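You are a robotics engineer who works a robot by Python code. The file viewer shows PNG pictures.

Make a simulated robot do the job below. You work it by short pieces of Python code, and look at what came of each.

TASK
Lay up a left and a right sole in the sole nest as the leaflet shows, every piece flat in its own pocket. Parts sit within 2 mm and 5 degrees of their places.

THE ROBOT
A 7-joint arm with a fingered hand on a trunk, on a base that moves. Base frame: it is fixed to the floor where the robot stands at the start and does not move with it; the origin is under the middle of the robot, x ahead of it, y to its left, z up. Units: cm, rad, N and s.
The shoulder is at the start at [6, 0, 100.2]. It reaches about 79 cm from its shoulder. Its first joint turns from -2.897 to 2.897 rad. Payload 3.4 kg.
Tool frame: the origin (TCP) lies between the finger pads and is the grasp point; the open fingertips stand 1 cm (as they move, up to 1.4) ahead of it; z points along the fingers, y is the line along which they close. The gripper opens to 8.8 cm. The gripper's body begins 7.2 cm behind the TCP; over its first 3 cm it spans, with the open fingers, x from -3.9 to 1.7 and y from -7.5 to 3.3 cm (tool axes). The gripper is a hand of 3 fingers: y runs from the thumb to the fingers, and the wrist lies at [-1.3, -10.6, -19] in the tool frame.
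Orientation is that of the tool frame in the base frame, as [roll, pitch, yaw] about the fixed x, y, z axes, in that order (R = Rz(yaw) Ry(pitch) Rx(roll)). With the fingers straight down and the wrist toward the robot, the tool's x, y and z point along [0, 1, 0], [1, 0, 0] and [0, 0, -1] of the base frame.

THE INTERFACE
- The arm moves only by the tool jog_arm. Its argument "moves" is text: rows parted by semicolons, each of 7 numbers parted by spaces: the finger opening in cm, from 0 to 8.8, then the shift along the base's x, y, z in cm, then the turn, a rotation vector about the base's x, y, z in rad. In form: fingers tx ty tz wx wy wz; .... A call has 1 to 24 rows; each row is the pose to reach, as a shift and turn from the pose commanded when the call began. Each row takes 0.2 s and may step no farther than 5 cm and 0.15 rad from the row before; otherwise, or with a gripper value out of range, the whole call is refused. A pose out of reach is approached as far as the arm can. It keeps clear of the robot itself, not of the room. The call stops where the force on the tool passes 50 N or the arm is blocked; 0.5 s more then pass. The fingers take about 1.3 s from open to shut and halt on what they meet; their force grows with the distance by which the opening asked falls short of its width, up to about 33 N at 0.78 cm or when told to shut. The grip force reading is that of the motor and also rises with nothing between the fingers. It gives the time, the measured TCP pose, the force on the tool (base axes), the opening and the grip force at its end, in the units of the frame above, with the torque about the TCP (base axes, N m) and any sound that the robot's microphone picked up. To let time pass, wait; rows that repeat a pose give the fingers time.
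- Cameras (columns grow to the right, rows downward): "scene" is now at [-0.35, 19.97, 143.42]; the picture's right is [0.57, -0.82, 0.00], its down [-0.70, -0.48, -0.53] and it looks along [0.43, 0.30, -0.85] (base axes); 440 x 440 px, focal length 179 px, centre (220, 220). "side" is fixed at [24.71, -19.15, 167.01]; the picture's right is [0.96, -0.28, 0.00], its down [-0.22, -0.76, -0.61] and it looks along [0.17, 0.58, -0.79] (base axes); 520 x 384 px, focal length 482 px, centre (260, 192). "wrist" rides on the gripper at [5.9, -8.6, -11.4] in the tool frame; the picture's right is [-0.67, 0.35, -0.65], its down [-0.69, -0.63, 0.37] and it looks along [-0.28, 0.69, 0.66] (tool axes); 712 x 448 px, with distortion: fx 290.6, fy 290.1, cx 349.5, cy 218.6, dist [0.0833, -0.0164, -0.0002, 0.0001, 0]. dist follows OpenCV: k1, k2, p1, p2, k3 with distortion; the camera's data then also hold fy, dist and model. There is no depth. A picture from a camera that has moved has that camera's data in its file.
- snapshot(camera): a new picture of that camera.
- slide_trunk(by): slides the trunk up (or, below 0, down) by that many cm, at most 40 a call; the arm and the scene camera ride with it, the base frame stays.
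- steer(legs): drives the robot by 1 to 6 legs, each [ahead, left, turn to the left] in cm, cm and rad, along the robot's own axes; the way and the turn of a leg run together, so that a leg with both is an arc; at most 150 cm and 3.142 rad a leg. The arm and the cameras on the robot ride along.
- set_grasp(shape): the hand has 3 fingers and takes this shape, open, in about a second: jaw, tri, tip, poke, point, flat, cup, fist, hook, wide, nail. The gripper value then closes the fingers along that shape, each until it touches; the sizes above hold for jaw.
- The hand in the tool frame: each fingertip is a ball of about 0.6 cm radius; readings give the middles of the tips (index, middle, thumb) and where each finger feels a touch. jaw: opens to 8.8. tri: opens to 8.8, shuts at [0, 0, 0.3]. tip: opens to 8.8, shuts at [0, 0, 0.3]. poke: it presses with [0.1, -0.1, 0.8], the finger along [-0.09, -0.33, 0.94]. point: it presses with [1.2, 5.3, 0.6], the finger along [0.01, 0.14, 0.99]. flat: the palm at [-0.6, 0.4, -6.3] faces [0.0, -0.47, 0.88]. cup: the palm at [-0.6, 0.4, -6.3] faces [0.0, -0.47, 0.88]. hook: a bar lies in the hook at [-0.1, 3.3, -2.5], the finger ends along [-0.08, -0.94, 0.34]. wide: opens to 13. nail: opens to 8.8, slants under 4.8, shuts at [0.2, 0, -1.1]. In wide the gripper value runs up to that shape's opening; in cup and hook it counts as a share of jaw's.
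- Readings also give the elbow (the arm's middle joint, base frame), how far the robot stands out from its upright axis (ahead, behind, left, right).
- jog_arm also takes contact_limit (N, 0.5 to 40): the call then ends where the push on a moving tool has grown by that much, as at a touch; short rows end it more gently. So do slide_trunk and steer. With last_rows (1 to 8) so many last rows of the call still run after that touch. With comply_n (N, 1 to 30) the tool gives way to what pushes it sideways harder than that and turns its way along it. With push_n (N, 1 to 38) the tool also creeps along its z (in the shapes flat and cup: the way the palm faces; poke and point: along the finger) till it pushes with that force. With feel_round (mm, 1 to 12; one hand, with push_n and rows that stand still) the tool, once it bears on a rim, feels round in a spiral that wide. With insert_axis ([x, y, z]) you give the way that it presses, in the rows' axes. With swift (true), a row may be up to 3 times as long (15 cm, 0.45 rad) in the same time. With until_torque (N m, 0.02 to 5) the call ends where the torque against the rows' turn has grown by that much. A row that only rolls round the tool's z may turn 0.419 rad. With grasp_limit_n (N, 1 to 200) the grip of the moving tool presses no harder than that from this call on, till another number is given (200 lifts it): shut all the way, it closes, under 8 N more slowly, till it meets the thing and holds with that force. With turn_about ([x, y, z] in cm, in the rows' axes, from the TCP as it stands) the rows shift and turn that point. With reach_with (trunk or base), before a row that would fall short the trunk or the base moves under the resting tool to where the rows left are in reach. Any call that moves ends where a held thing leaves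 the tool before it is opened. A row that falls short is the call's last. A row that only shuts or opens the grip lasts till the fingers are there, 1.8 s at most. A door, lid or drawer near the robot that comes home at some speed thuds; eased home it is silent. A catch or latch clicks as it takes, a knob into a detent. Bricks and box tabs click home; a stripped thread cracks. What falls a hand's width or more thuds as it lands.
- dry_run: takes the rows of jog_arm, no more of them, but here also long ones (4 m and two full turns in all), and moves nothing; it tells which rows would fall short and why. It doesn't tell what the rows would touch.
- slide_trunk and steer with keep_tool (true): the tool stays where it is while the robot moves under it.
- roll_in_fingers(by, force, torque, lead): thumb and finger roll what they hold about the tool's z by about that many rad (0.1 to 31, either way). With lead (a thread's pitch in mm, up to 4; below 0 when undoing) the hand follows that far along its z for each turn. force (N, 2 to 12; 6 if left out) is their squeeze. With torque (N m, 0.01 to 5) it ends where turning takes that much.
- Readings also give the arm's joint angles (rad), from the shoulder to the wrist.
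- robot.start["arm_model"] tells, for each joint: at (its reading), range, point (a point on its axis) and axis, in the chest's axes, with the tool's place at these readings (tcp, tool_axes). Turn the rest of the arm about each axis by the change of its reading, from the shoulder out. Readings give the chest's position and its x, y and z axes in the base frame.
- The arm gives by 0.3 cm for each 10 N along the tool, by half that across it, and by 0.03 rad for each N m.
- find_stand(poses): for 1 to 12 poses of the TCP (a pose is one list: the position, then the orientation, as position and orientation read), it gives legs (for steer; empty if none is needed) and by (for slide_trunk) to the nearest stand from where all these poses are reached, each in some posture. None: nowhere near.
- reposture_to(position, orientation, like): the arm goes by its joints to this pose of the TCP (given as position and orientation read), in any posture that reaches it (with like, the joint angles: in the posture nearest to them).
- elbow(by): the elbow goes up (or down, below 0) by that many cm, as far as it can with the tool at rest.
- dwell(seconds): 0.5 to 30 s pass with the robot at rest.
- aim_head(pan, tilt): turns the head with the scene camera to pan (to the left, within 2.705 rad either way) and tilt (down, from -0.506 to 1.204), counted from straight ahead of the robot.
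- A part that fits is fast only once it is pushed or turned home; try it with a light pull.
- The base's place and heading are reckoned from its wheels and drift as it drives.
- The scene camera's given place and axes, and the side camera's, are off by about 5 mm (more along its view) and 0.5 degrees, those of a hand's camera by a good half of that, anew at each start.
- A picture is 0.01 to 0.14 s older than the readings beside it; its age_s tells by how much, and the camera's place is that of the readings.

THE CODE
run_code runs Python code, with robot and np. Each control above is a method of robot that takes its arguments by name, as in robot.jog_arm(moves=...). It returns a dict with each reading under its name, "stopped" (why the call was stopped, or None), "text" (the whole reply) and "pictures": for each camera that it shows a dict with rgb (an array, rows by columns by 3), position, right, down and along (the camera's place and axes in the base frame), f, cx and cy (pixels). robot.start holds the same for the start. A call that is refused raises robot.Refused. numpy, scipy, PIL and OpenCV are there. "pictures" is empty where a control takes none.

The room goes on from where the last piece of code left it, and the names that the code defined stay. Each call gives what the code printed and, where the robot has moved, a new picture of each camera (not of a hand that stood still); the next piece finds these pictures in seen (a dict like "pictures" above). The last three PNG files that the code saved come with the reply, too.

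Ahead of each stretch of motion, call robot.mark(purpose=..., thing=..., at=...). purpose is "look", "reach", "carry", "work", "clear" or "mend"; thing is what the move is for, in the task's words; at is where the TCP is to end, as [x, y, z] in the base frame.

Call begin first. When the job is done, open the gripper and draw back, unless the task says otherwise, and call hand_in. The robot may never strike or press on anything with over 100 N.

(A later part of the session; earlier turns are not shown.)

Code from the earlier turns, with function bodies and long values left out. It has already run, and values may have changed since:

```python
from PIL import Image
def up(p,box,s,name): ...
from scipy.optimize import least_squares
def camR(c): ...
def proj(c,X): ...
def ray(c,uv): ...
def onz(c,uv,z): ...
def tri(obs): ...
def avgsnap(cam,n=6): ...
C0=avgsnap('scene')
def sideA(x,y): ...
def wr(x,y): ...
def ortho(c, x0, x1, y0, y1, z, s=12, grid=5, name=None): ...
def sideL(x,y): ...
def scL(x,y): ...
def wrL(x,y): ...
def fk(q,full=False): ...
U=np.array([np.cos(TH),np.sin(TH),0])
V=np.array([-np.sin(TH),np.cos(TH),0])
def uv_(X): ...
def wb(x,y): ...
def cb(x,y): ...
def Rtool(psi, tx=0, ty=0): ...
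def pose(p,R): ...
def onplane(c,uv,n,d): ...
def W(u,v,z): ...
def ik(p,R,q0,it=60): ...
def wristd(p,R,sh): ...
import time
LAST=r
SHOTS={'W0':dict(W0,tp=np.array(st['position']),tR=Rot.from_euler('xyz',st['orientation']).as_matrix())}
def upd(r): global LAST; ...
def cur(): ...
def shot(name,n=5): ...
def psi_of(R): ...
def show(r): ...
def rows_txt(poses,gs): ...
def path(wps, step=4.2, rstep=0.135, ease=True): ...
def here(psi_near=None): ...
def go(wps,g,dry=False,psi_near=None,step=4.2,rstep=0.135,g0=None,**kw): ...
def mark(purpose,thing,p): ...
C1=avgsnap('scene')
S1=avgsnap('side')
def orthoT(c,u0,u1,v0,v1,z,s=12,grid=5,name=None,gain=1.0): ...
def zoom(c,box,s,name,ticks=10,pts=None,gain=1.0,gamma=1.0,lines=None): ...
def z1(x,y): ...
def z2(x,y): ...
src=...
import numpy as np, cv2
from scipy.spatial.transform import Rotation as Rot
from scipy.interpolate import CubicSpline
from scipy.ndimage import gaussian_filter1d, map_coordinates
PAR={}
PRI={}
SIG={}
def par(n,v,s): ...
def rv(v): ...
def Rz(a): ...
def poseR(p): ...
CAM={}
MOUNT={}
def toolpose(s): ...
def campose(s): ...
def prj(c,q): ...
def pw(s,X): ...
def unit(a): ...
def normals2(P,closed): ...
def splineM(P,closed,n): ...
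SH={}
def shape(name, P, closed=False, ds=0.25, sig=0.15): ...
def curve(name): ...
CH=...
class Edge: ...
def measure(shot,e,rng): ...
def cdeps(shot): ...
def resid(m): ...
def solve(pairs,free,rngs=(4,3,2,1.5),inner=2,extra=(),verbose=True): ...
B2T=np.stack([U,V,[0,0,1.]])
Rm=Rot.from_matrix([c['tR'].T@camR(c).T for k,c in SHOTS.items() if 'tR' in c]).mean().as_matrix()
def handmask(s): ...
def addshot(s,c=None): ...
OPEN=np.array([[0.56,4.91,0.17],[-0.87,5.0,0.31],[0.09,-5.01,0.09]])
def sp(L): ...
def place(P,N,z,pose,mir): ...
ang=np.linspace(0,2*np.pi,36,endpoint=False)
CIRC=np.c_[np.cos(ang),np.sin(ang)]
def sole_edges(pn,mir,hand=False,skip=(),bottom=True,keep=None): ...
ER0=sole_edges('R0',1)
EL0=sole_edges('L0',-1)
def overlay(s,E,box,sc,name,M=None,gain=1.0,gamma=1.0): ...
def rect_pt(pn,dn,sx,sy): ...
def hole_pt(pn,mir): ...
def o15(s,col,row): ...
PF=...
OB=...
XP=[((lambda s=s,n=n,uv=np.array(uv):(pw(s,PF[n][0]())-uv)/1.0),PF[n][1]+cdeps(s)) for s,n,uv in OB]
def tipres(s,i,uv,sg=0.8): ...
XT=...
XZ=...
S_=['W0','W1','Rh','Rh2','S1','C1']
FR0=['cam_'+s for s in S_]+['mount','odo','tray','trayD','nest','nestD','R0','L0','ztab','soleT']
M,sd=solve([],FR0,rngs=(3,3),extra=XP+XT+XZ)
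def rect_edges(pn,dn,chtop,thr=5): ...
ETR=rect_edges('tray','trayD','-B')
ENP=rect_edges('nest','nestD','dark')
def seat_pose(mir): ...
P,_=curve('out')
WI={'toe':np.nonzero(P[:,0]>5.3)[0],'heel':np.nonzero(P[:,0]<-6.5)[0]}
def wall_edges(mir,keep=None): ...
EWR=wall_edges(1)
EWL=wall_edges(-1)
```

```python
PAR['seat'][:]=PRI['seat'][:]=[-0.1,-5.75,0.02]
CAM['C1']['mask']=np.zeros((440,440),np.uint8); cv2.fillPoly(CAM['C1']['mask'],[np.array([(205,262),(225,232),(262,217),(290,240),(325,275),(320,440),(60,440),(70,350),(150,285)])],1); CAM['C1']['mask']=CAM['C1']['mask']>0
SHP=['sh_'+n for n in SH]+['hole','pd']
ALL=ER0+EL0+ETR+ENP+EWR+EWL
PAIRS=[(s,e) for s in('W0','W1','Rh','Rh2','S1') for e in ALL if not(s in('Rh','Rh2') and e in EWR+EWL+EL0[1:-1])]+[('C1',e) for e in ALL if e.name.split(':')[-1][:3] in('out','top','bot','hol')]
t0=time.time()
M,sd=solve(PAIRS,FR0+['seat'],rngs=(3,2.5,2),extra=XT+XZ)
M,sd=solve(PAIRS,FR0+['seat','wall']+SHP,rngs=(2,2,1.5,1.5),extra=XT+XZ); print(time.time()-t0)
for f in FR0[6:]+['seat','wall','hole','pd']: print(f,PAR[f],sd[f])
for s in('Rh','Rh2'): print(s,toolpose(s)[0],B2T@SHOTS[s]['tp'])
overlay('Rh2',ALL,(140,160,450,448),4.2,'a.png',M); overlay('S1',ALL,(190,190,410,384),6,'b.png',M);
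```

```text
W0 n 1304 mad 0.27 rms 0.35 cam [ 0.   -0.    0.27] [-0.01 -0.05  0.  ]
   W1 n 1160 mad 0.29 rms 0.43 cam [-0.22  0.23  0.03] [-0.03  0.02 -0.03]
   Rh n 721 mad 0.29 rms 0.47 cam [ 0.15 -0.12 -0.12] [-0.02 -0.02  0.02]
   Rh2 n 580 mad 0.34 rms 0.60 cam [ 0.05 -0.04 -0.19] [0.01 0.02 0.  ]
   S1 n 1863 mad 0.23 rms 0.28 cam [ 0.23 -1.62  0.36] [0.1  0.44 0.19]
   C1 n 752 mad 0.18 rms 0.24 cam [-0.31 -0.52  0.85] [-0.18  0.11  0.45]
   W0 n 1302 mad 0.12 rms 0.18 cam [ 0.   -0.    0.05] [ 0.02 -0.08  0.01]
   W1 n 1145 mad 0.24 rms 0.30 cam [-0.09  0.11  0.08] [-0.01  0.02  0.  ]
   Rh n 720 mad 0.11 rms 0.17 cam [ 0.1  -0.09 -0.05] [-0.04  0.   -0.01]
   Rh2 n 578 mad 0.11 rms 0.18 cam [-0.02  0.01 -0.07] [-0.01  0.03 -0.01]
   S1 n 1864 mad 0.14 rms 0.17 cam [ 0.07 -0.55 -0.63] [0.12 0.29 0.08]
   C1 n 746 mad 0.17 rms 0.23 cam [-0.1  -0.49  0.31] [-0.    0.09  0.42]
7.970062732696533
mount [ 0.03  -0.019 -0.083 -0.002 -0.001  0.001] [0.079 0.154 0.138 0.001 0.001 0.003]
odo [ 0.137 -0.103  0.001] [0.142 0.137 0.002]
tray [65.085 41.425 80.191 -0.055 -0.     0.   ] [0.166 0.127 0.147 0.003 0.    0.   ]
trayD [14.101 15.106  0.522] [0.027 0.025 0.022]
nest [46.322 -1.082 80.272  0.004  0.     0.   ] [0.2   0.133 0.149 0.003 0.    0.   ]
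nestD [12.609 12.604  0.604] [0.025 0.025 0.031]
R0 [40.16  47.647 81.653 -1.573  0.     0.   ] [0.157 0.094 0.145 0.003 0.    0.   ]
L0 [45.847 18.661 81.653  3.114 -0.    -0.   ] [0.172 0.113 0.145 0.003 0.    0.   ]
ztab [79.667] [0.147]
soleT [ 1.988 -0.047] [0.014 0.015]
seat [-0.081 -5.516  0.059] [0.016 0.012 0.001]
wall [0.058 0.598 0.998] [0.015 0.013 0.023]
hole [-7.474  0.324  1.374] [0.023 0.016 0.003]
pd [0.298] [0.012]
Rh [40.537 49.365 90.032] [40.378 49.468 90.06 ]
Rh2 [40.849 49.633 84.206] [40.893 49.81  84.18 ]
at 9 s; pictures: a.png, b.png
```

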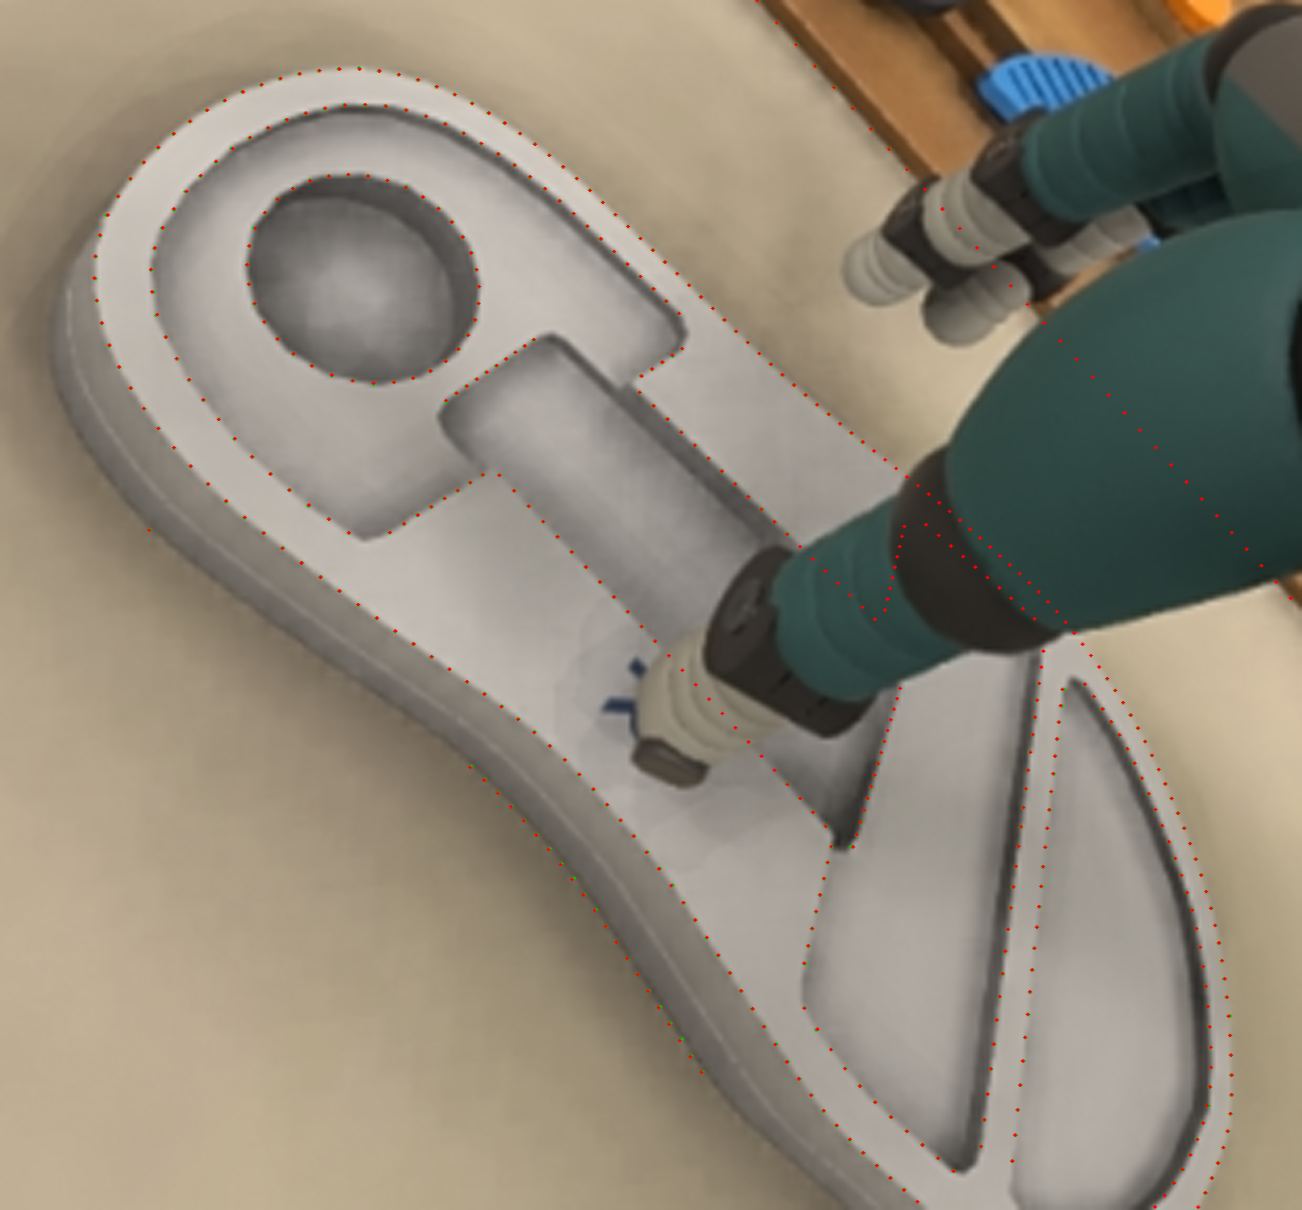

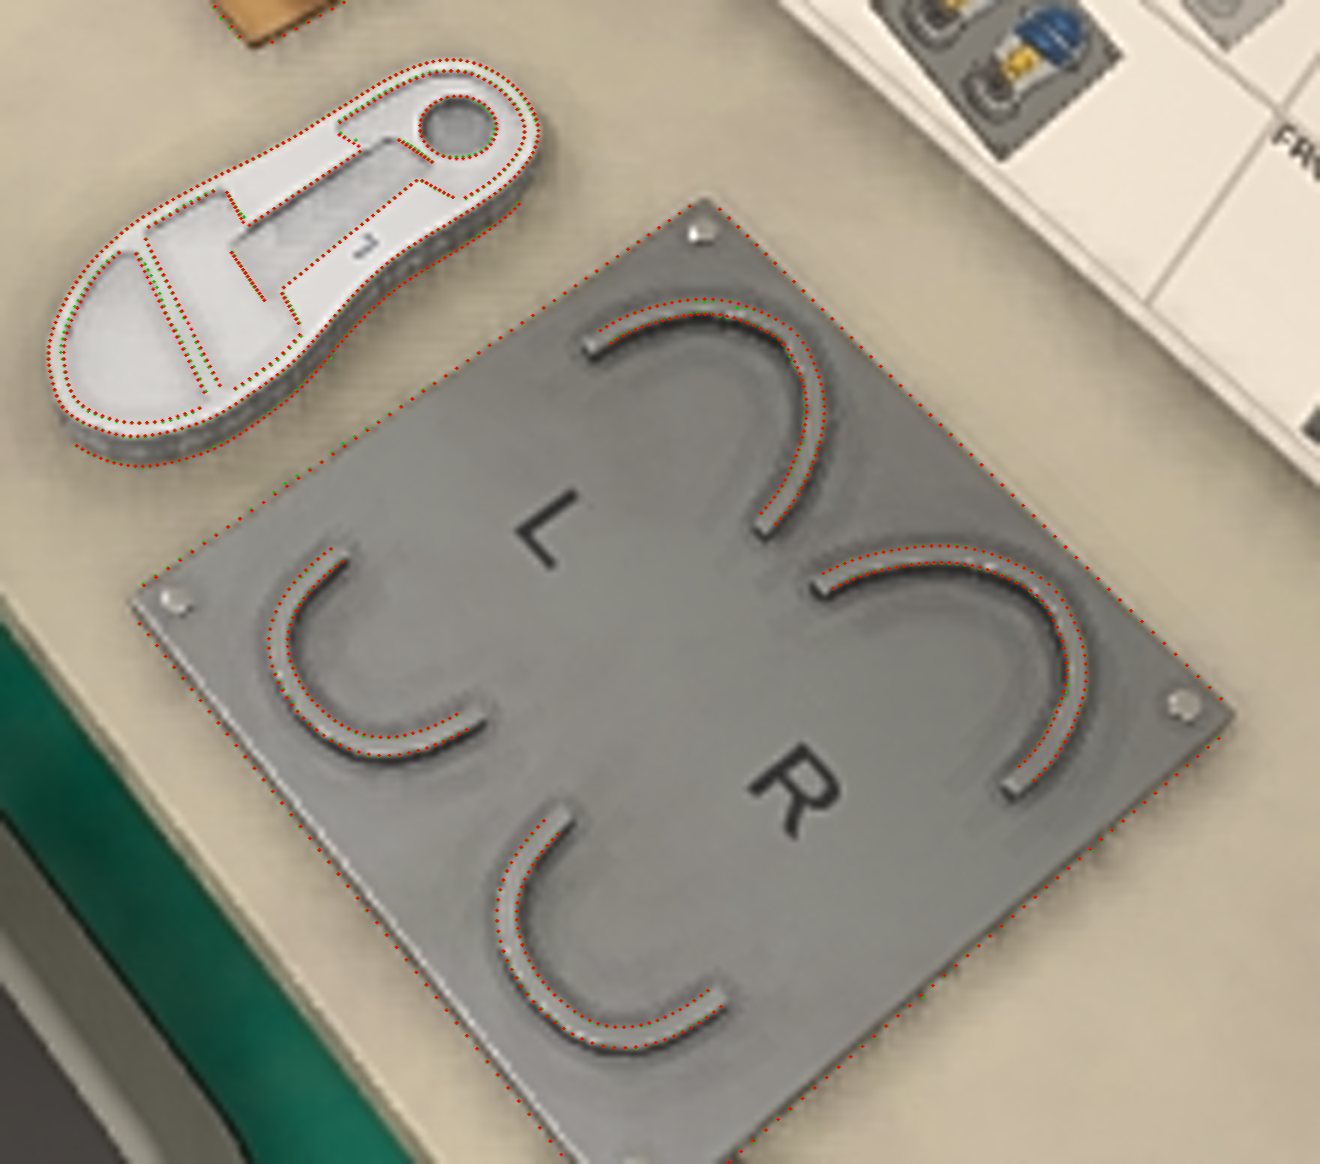

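```python
def RT(psi,tx=0,ty=0): return B2T@Rtool(psi,tx,ty)     # tool orientation in the bench frame
EST=list(toolpose('Rh2'))      # best estimate of the present tool pose (bench frame)
CMD=[EST[0].copy(),EST[1].copy()]; LOG=[]
def T2B(p): return B2T.T@np.asarray(p,float)
def ang_of(R,near=None):
    a=least_squares(lambda a:Rot.from_matrix(RT(*a)@R.T).as_rotvec(),[np.degrees(np.arctan2(R[1,1],R[0,1])),0,0]).x
    if near is not None: a[0]+=360*np.round((near-a[0])/360)
    return a
def send(poses,gs,dry=False,**kw):
    # poses in the bench frame, counted from the estimate EST
    global EST,CMD
    p0,R0=EST
    if np.isscalar(gs): gs=[gs]*len(poses)
    txt='; '.join(' '.join('%.4f'%x for x in [g,*T2B(p-p0),*T2B(Rot.from_matrix(R@R0.T).as_rotvec())]) for (p,R),g in zip(poses,gs))
    if dry: print(robot.dry_run(moves=txt)['text']); return
    r=upd(robot.jog_arm(moves=txt,**kw)); p,R=poses[-1]
    CMD=[CMD[0]+p-p0,R@R0.T@CMD[1]]; EST=[np.array(p,float),R.copy()]
    if r['stopped']:
        pb,Rb=cur(); EST=[B2T@pb,B2T@Rb]; CMD=[EST[0].copy(),EST[1].copy()]
    LOG.append((r['time_s'],CMD[0].copy(),B2T@cur()[0],r['stopped'])); return r
def pathT(wps,near=None,**k):
    w0=(EST[0],*ang_of(EST[1],near))
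    return [(p,B2T@R) for p,R in path([w0]+[(np.array(w[0],float),*(list(w[1:])+[0,0])[:3]) for w in wps],**k)]
def goT(wps,g,dry=False,near=None,step=4.2,rstep=0.135,**kw):
    ps=pathT(wps,near,step=step,rstep=rstep); gs=[g]*len(ps) if np.isscalar(g) else [g(i,len(ps)) for i in range(len(ps))]
    if dry:
        k=int(np.ceil(len(ps)/23)); print(len(ps),'rows'); return send(ps[::k]+[ps[-1]],gs[-1],dry=True)
    for i in range(0,len(ps),24):
        r=send(ps[i:i+24],gs[i:i+24],**kw)
        if r['stopped']: break
    show(r); return r
def markT(purpose,thing,p): mark(purpose,thing,T2B(p))
g=np.array([40.42,49.55,81.35]); R=RT(-1)
markT('reach','right midsole',g)
r=send([(g+[0.2,0,2.75],R),(g+[0,0,2.3],R),(g+[0,0,1.2],R),(g+[0,0,0.3],R),(g,R),(g,R)],[8.8]*5+[0],grasp_limit_n=14); show(r)
c=shot('Rg'); addshot('Rg')
zoom(c,(100,100,520,448),3,'a.png');
```

```text
t 12.4 uvz [40.3  49.74 81.32] psi -0.6 zax [-0.001  0.004] F [-1.0, 0.1, -0.1] gap 5.62 gf 14.6 stop None
   q [-1.304, 0.175, -0.3, 2.438, -1.255, 0.522, 2.164] chest [-0.86, 27.64, 100.26] tips [[0.46, 3.62, 0.28], [-0.88, 3.6, 0.36], [-0.03, -3.47, 0.11]]
    touch: [[0.43, 3.27, 0.22], [-0.96, 3.34, 0.34], [-0.05, -3.0, 0.23]]
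    joints allow a turn about the tool's z of: [2.967, -0.349]
at 12 s; pictures: scene, wrist, side, a.png
```

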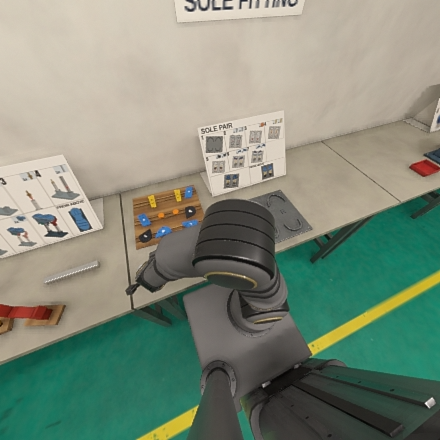

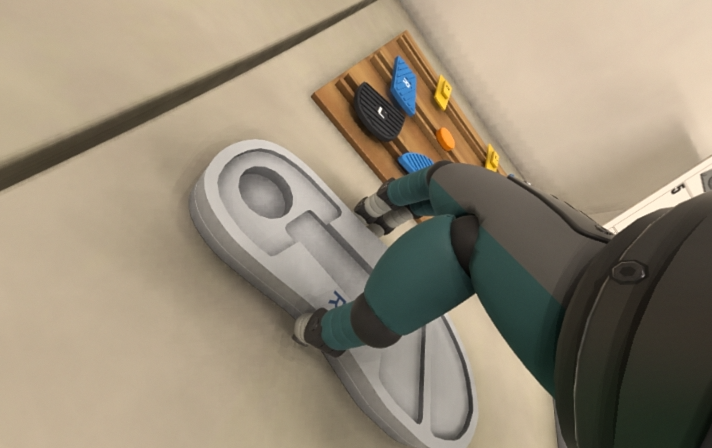

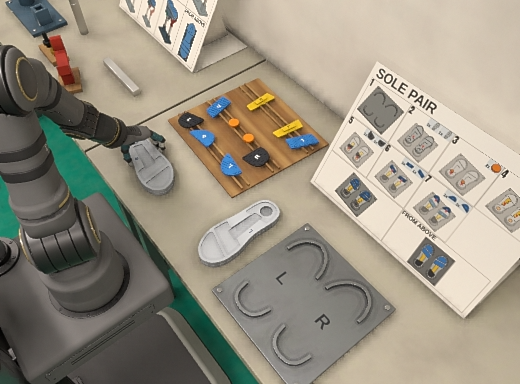

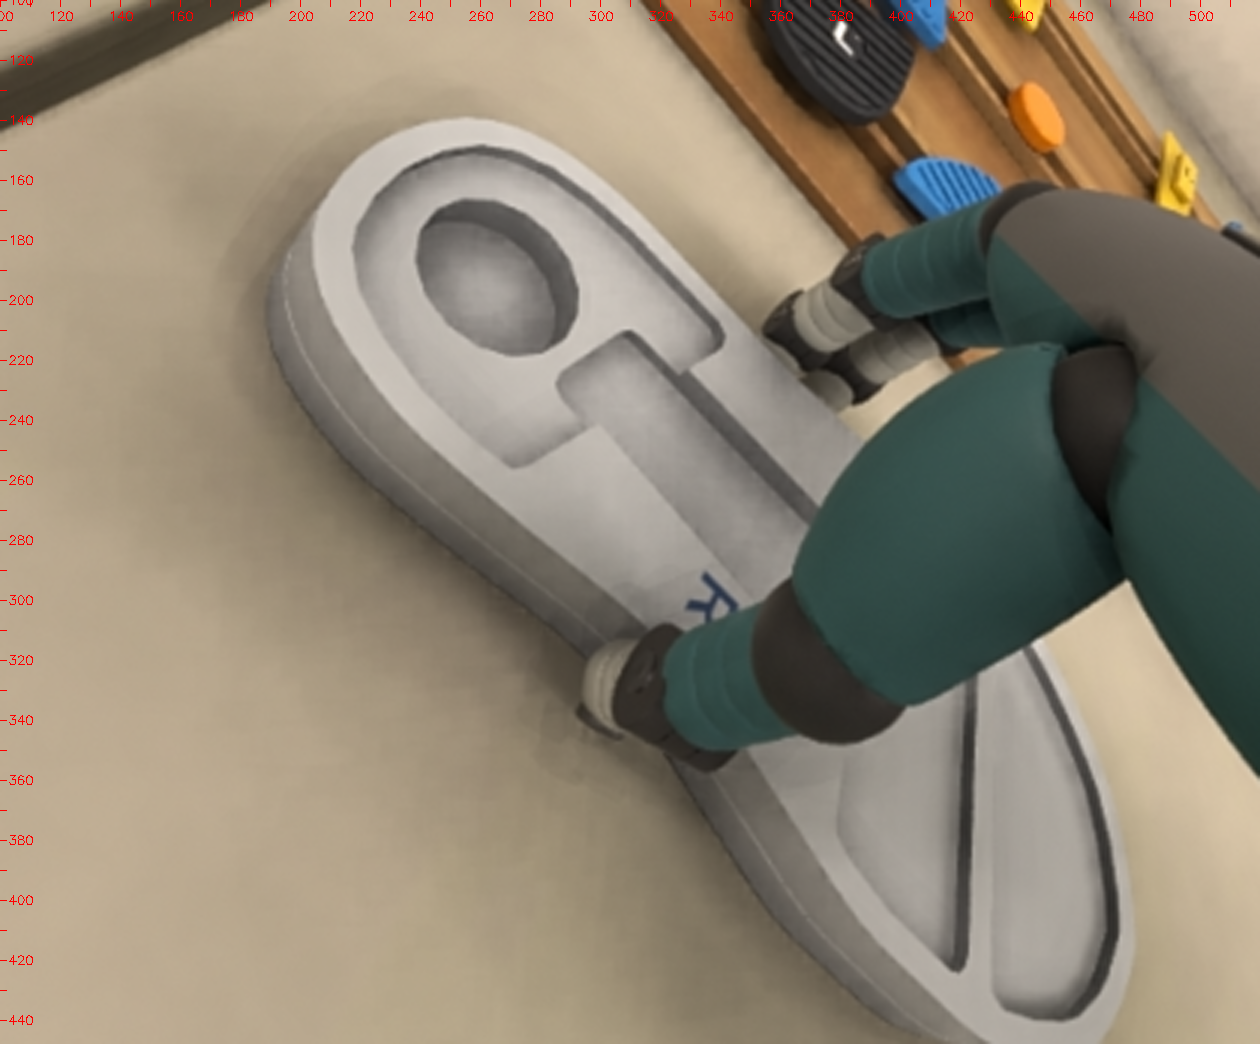

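```python
FL=np.array([[0,1,0],[1,0,0],[0,0,-1.]])
def inhand(E):
    out=[]
    for e in E:
        def fn(f=e.fn):
            X,N=f(); return X@FL,N@FL
        out.append(Edge(e.name,fn,e.deps,e.ch,e.vis,e.thr,True,e.sig,e.keep))
    return out
def pose_from(p,R):
    z=R[:,2]; ax=np.cross([0,0,1.],z); s=np.linalg.norm(ax); t=ax/s*np.arcsin(s) if s>1e-9 else np.zeros(3)
    Ry=rv(t).T@R; return np.r_[p,np.arctan2(Ry[1,0],Ry[0,0]),t[0],t[1]]
def to_hand(pose,tp,tR): Rh=tR@FL; return pose_from(Rh.T@(pose[:3]-tp),Rh.T@poseR(pose))
def to_world(pose,tp,tR): Rh=tR@FL; return pose_from(tp+Rh@pose[:3],Rh@poseR(pose))
def tool_for(hpose,wpose):
    Rh=poseR(wpose)@poseR(hpose).T; return wpose[:3]-Rh@hpose[:3],Rh@FL
def fmt(p): return '(%.2f %.2f %.2f | yaw %.2f tilt %.2f %.2f)'%(*p[:3],*np.degrees(p[3:]))
CAM['Rg']['mask']|=cv2.dilate(handmask('Rg').astype(np.uint8),np.ones((15,15)))>0
par('HR',to_hand(PAR['R0'],*toolpose('Rg')),[.5,.5,.5,.1,.05,.05])
EHR=inhand(sole_edges('HR',1))
PG=[('Rg',e) for e in EHR+ETR]
M,sd=solve(PG,['HR','cam_Rg'],rngs=(8,6,4,2,1.5))
print(fmt(PAR['HR']),sd['HR'],fmt(to_world(PAR['HR'],*toolpose('Rg'))),toolpose('Rg')[0],EST[0])
overlay('Rg',EHR+ETR,(170,20,510,448),3,'a.png',M)
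def sole_target(mir): t=seat_pose(mir); t[2]+=PAR['soleT'][0]; return t
tp,tR=tool_for(PAR['HR'],sole_target(1)); print(tp,ang_of(tR))
goT([((40.6,49,85),0),((43,25,90),45),((tp[0],tp[1]+1,88.5),ang_of(tR)[0]-2),(tp+[0,0,4],ang_of(tR)[0])],0,dry=True)
```

```text
Rg n 206 mad 0.37 rms 0.54 cam [-0.44 -0.05  0.07] [-0.19 -0.95 -0.22]
(-0.37 -2.13 0.42 | yaw -88.89 tilt 1.33 3.34) [0.008 0.006 0.008 0.001 0.001 0.001] (39.45 47.49 81.79 | yaw -89.83 tilt 1.39 2.42) [39.858 49.61  81.378] [40.42 49.55 81.35]
[44.131 -6.3   81.815] [92.516 -3.341 -1.329]
16 rows
would fall short: row 3, 4, 5, 6, 7, 8, 9, 10, 11, 12, 13, 14, 15, 16, 17 (row 3: joint 4 at its end (1 is at the shoulder); short by 2.4 cm and 0.087 rad; another posture of the arm reaches the last pose; with reach_with the robot looks for a place from which the rows are in reach)
fingertips at the last pose, as now bent (base frame): [[41.0, 13.8, 85.5], [42.3, 14.5, 85.5], [44.4, 7.7, 85.6]]
at 12 s; pictures: scene, wrist, side, a.png
```

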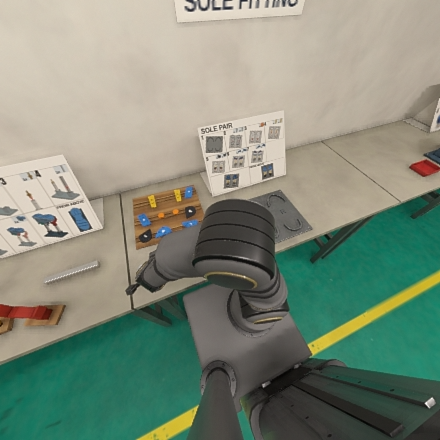

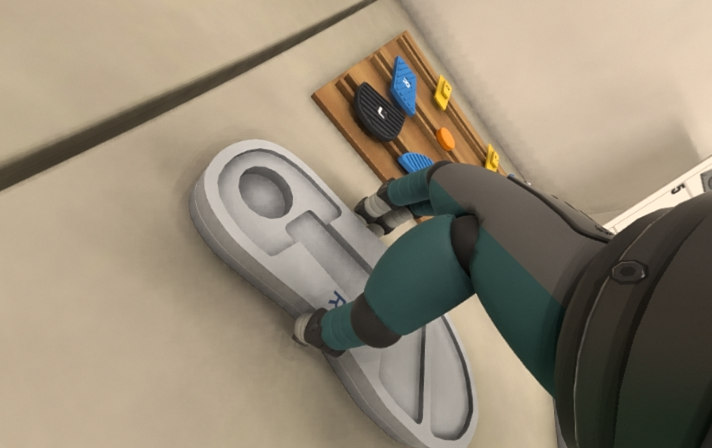

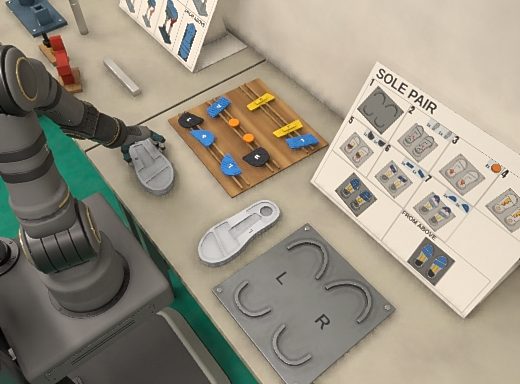

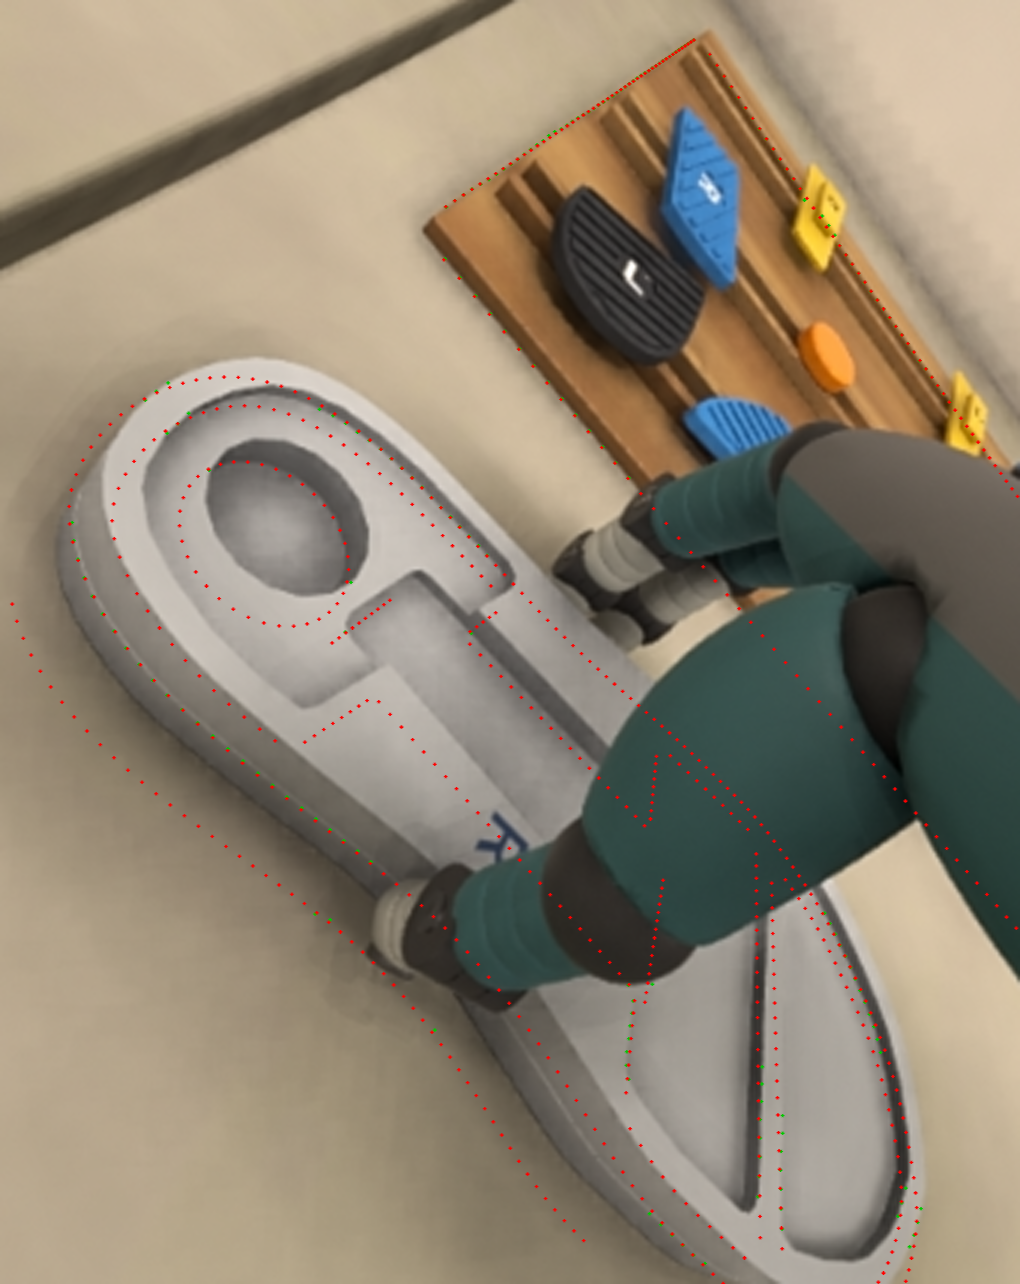

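```python
from scipy.optimize import minimize
def score(pairs,blur):
    tot=0
    for s,e in pairs:
        c=CAM[s]; key=('g',e.ch,blur)
        if key not in c:
            a=cv2.GaussianBlur(np.asarray(c['rgb'],np.float32)@np.array(CH[e.ch],np.float32),(0,0),blur); gy,gx=np.gradient(a); c[key]=(gx*blur,gy*blur)
        X,N=e.world(s); p,R=campose(s); uv=prj(c,(X-p)@R); face=np.sum(N*unit(p-X),1)
        t=unit(np.gradient(uv,axis=0)); n=np.stack([t[:,1],-t[:,0]],1); n*=np.sign(np.sum(n*(prj(c,(X+0.02*N-p)@R)-uv),1))[:,None]
        H,Wd=c['rgb'].shape[:2]; ok={'all':face>-9,'front':face>0.08,'front2':face>0.3,'back':face<0}[e.vis]&(uv[:,0]>1)&(uv[:,0]<Wd-1)&(uv[:,1]>1)&(uv[:,1]<H-1)
        ii=np.clip(uv.astype(int),0,[Wd-1,H-1])
        if c.get('mask') is not None: ok&=~c['mask'][ii[:,1],ii[:,0]]
        gx,gy=c[key]; co=[uv[:,1]-.5,uv[:,0]-.5]
        g=-(map_coordinates(gx,co,order=1,mode='nearest')*n[:,0]+map_coordinates(gy,co,order=1,mode='nearest')*n[:,1])
        tot+=np.sum(np.tanh(g[ok]/(2.5*e.thr)))
    return tot
def coarse(pairs,pn,dx=0.6,da=0.08,n=60,blurs=(3,1.5),seed=0):
    rs=np.random.RandomState(seed); p0=PAR[pn].copy(); sc=np.array([dx,dx,da]); ix=[0,1,3]
    def f(x,b): PAR[pn][ix]=p0[ix]+x*sc; return -score(pairs,b)
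    X=np.r_[np.zeros((1,3)),rs.uniform(-1,1,(n,3))]; v=np.array([f(x,blurs[0]) for x in X]); best=[]
    for x in X[np.argsort(v)[:3]]:
        for b in blurs: o=minimize(f,x,args=(b,),method='Nelder-Mead',options=dict(xatol=0.03,fatol=0.3,initial_simplex=x+np.r_[np.zeros((1,3)),0.25*np.eye(3)])); x=o.x
        best.append((o.fun,x))
    best.sort(key=lambda a:a[0]); f(best[0][1],blurs[-1]); return np.round([b[0] for b in best],1)
ETR=[e for e in ETR if not e.name.endswith('top0')]+[Edge(e.name,e.fn,e.deps,e.ch,e.vis,e.thr,False,e.sig,lambda s,X,uv:(campose(s)[0][2]-80)/(X[:,0]-campose(s)[0][0])>0.55) for e in ETR if e.name.endswith('top0')]
PAR['cam_Rg'][:]=0
M,sd=solve([('Rg',e) for e in ETR],['cam_Rg'],rngs=(3,2,1.5))
par('HR',to_hand(PAR['R0'],*toolpose('Rg')),[.5,.5,.5,.1,.05,.05])
print(coarse([('Rg',e) for e in EHR],'HR'))
M,sd=solve([('Rg',e) for e in EHR+ETR],['HR','cam_Rg'],rngs=(5,3,2,1.5))
print(fmt(PAR['HR']),sd['HR'],fmt(to_world(PAR['HR'],*toolpose('Rg'))),toolpose('Rg')[0],EST[0])
overlay('Rg',EHR+ETR,(170,20,510,448),3,'a.png',M)
tp,tR=tool_for(PAR['HR'],sole_target(1)); a=ang_of(tR); print(tp,a)
WP=[((41,49.3,84.5),0),((48,42,88.5),18),((50,22,90),55),((tp[0]+0.5,tp[1]+1.5,88),a[0]-3),(tp+[0,0,4.5],*a)]
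goT(WP,0,dry=True)
```

```text
Rg n 63 mad 0.10 rms 0.19 cam [-0.02 -0.04 -0.03] [-0.    0.02 -0.05]
[-293.2 -293.  -292. ]
   Rg n 418 mad 0.13 rms 0.17 cam [-0.02 -0.04 -0.03] [-0.    0.02 -0.05]
(0.31 -2.10 0.40 | yaw -89.95 tilt -0.06 0.11) [0.003 0.002 0.003 0.    0.001 0.001] (40.56 47.52 81.68 | yaw -90.73 tilt 0.13 0.19) [40.278 49.619 81.283] [40.42 49.55 81.35]
[44.19  -7.034 81.858] [93.571 -0.114  0.056]
17 rows
every row is in reach
fingertips at the last pose, as now bent (base frame): [[41.3, 13.1, 86.0], [42.5, 13.8, 86.0], [44.8, 7.0, 86.1]]
at 12 s; pictures: scene, wrist, side, a.png
```

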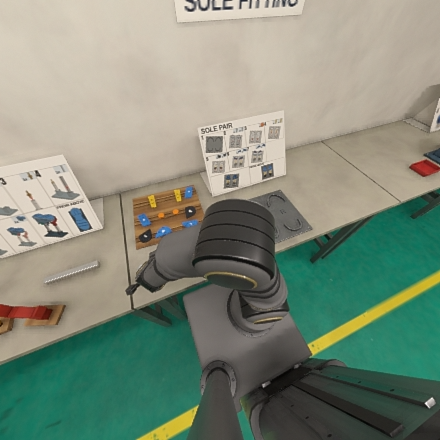

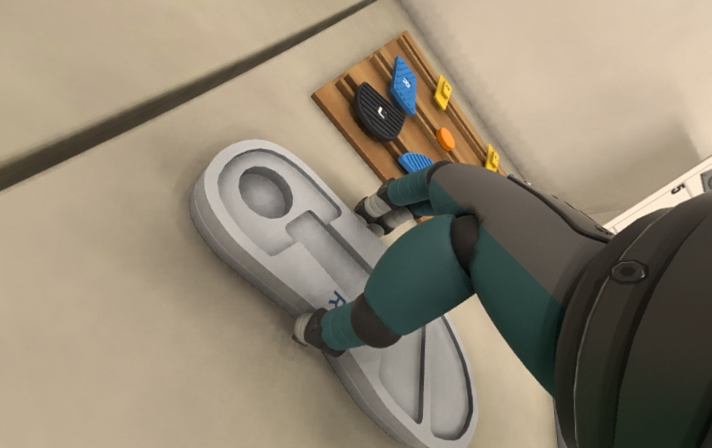

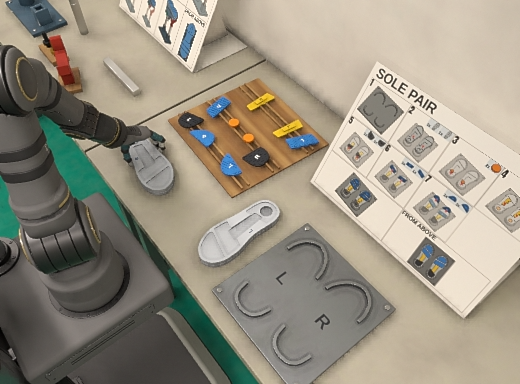

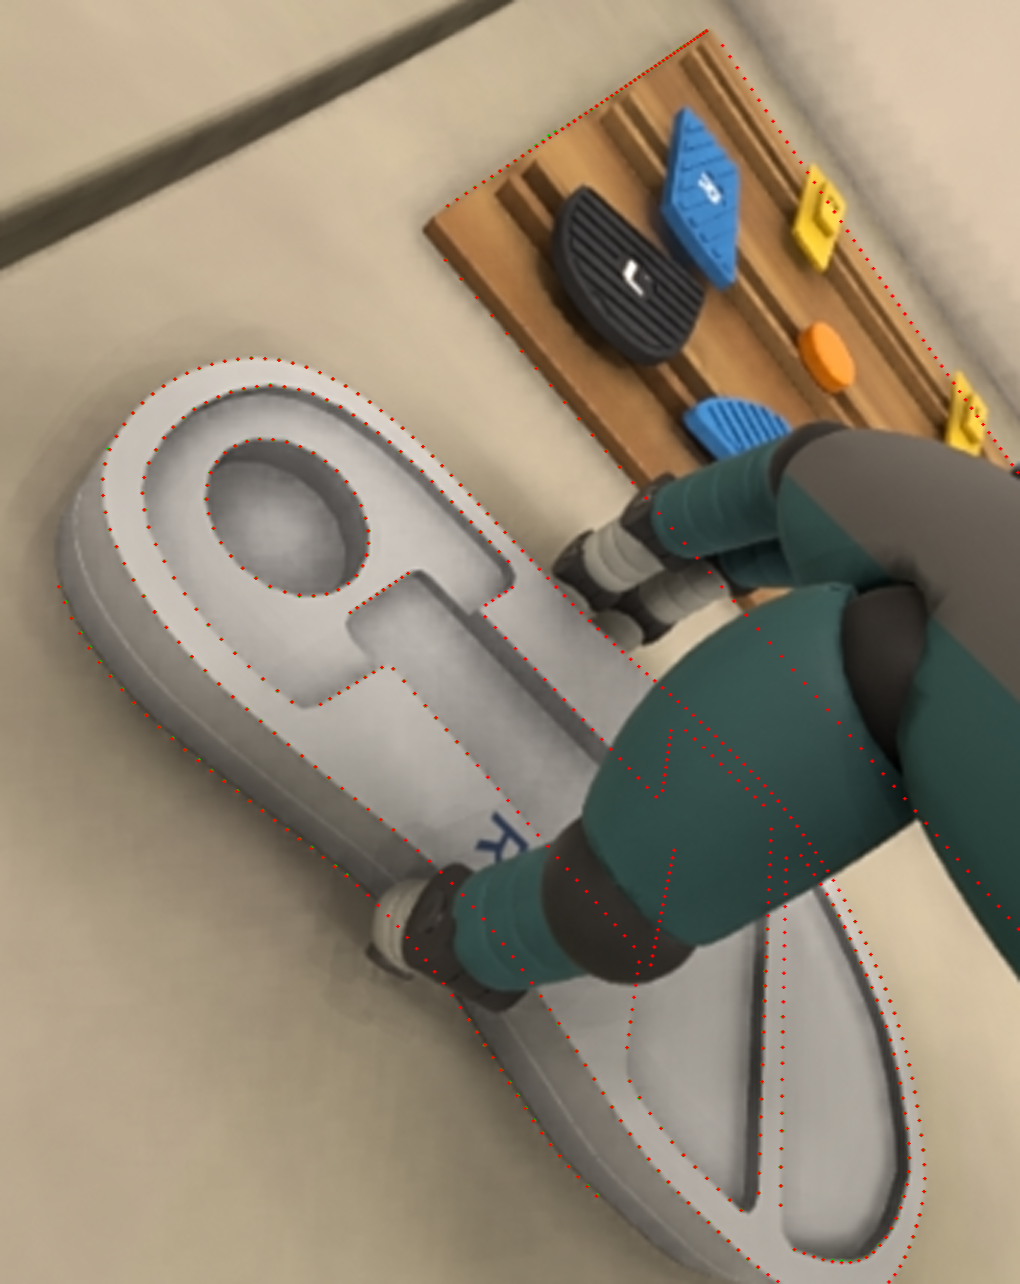

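```python
SHOTS['Rg']['touch']=np.array(LAST['touch'])
markT('carry','right midsole',tp+[0,0,3.5])
WP=[((40.8,49.4,84.5),0),((48,42,88.5),18),((50,22,90),55),((tp[0]+0.5,tp[1]+1.5,87.5),a[0]-3),(tp+[0,0,3.5],a[0])]
r=goT(WP,0,step=3.8,rstep=0.125)
c=shot('Rn1'); addshot('Rn1'); SHOTS['Rn1']['touch']=np.array(LAST['touch'])
SHOTS['S2']=avgsnap('side')
ENW=EWR+EWL
overlay('Rn1',EHR+ENP+ENW+EL0,(0,0,712,448),2,'a.png');
```

```text
t 16.8 uvz [43.81 -7.04 85.21] psi 93.8 zax [ 0.003 -0.003] F [0.7, 0.4, -0.3] gap 5.56 gf 13.0 stop None
   q [-1.644, -1.215, -1.997, 1.054, -0.522, 1.784, -2.178] chest [-0.54, 27.5, 99.92] tips [[0.46, 3.55, 0.3], [-0.84, 3.61, 0.32], [0.07, -3.38, 0.29]]
    touch: [[0.53, 3.14, 0.26], [-0.87, 3.24, 0.26], [0.06, -3.06, 0.26]]
    joints allow a turn about the tool's z of: [2.269, -0.873]
at 17 s; pictures: scene, wrist, side, a.png
```

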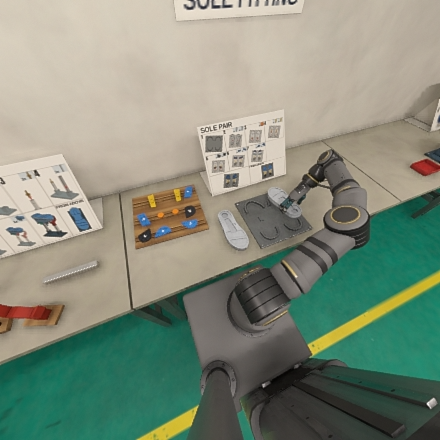

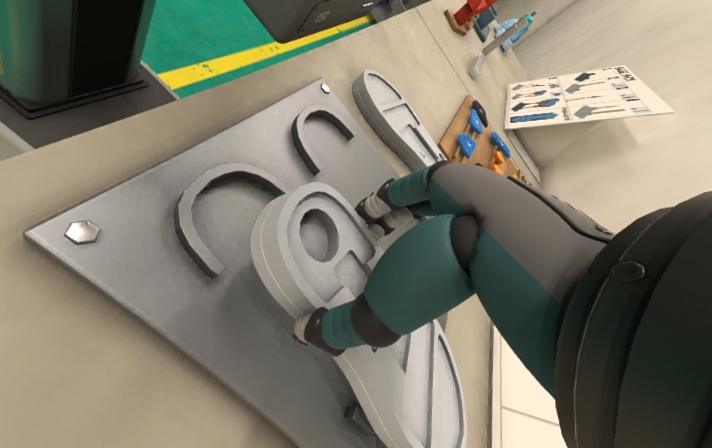

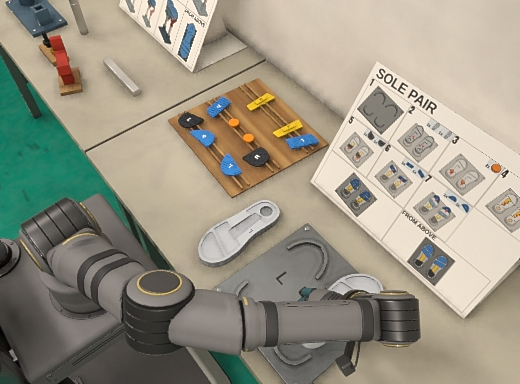

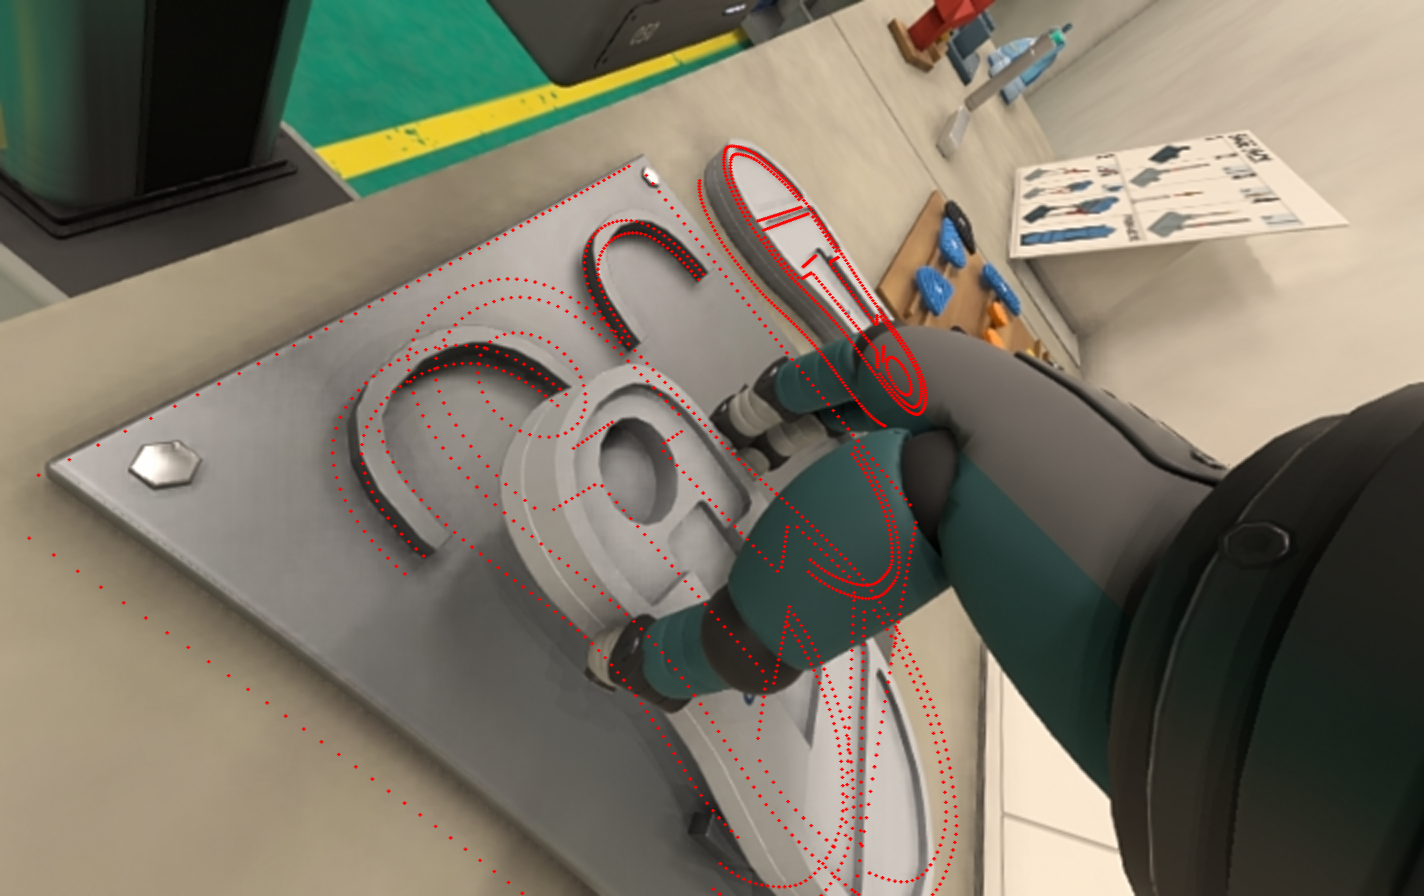

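```python
print(LAST['elbow'],uv_(LAST['elbow']),LAST['ft_torque'])
def polymask(s,polys,keep_hand=True):
    m=handmask(s).astype(np.uint8) if keep_hand else np.zeros(CAM[s]['rgb'].shape[:2],np.uint8)
    for P in polys: cv2.fillPoly(m,[np.round(np.array(P)).astype(np.int32)],1)
    return m>0
def ptres(s,fn,deps,uv,sg=1.0): return ((lambda:(pw(s,fn())-np.array(uv))/sg),list(deps)+cdeps(s))
def touchres(s,pn,mir):
    T=SHOTS[s]['touch']@FL
    def fn():
        q=(T-PAR[pn][:3])@poseR(PAR[pn]); q[:,1]*=mir; P,N=curve('out'); k=np.argmin(np.linalg.norm(q[:,None,:2]-P[None],axis=2),1)
        return np.sum((q[:,:2]-P[k])*N[k],1)/0.07
    return (fn,[pn])
XP1=[ptres('Rn1',*PF['nNR'],(23.5,233.5),2),ptres('Rn1',*PF['nNL'],(321.5,78)),ptres('Rn1',*PF['tNL'],(470,95)),ptres('Rn1',*PF['tNR'],(438.5,144))]
XH=[touchres('Rg','HR',1)]
PAIRS+= [('Rg',e) for e in EHR+ETR]
FR0+=['cam_Rg','HR','cam_Rn1']
M,sd=solve(PAIRS,FR0+['seat','wall']+SHP,rngs=(2,1.5,1.5),extra=XT+XZ+XP1+XH)
for f in ['mount','nest','nestD','trayD','ztab','HR']: print(f,PAR[f],sd[f])
par('HR1',PAR['HR'],[.5,.5,.5,.2,.4,.2]); EHR1=inhand(sole_edges('HR1',1))
def handpt(s,pn,x,mir=1):
    def fn():
        p,R=toolpose(s); return p+R@((PAR[pn][:3]+poseR(PAR[pn])@np.array([x[0],x[1]*mir,x[2]]))@FL)
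    return fn
def sp3(a,b): return np.r_[sp([(a,b)])[0],0]
XI=[ptres('Rn1',handpt('Rn1','HR1',[*PAR['hole'][:2],-.3]),['HR1'],(638/2,470/2)),ptres('Rn1',handpt('Rn1','HR1',sp3(420,145)),['HR1'],(750/2,510/2),2),ptres('Rn1',handpt('Rn1','HR1',sp3(908,138)),['HR1'],(878/2,668/2),2),ptres('Rn1',handpt('Rn1','HR1',sp3(356,343)),['HR1'],(686/2,571/2),2)]
solve([],['HR1'],rngs=(3,3),extra=XI+[touchres('Rn1','HR1',1)]); print(fmt(PAR['HR1']))
M,sd=solve([('Rn1',e) for e in EHR1],['HR1'],rngs=(6,4,3,2,1.5)); print(fmt(PAR['HR1']),fmt(to_world(PAR['HR1'],*toolpose('Rn1'))),fmt(sole_target(1)))
overlay('Rn1',EHR1+ENP+ENW+EL0,(0,40,520,448),2.7,'a.png',M)
d=np.abs(SHOTS['S2']['rgb']-S1['rgb']).max(2); Image.fromarray(np.clip(d*4,0,255).astype(np.uint8)).resize((1040,768)).save('b.png')
```

```text
[19.24, 9.05, 107.87] [ 21.2   1.2 107.9] [0.01, 0.01, -0.01]
   W0 n 1302 mad 0.13 rms 0.18 cam [ 0.   -0.    0.01] [ 0.02 -0.09  0.01]
   W1 n 1142 mad 0.24 rms 0.30 cam [-0.06  0.08  0.06] [-0.01  0.01  0.03]
   Rh n 721 mad 0.11 rms 0.17 cam [ 0.1  -0.03 -0.05] [-0.04 -0.    0.01]
   Rh2 n 579 mad 0.11 rms 0.17 cam [-0.02  0.07 -0.06] [-0.02  0.03  0.01]
   S1 n 1864 mad 0.14 rms 0.17 cam [-0.05 -0.17 -0.56] [0.14 0.29 0.21]
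   C1 n 746 mad 0.17 rms 0.23 cam [-0.34 -0.32  0.5 ] [0.02 0.11 0.55]
   Rg n 418 mad 0.12 rms 0.14 cam [-0.01  0.01 -0.01] [-0.    0.01 -0.03]
mount [ 0.168 -0.364 -0.386 -0.002 -0.001 -0.   ] [0.045 0.046 0.052 0.001 0.001 0.002]
nest [46.049 -0.691 80.639  0.006  0.     0.   ] [0.09  0.07  0.066 0.002 0.    0.   ]
nestD [12.566 12.561  0.61 ] [0.022 0.021 0.03 ]
trayD [14.055 15.063  0.523] [0.024 0.02  0.022]
ztab [80.028] [0.063]
HR [-0.041 -1.929  0.734 -1.57  -0.001  0.002] [0.036 0.036 0.047 0.002 0.001 0.001]
(-0.19 -5.06 -0.17 | yaw -90.27 tilt 10.16 -0.55)
   Rn1 n 266 mad 0.13 rms 0.19 cam [-0.01 -0.12  0.02] [-0.02 -0.   -0.01]
(-0.05 -5.13 -0.13 | yaw -89.60 tilt 10.16 0.81) (48.94 -6.99 85.16 | yaw 4.12 tilt -1.70 9.85) (46.01 -6.18 82.63 | yaw 3.63 tilt 0.00 0.00)
at 17 s; pictures: a.png, b.png
```

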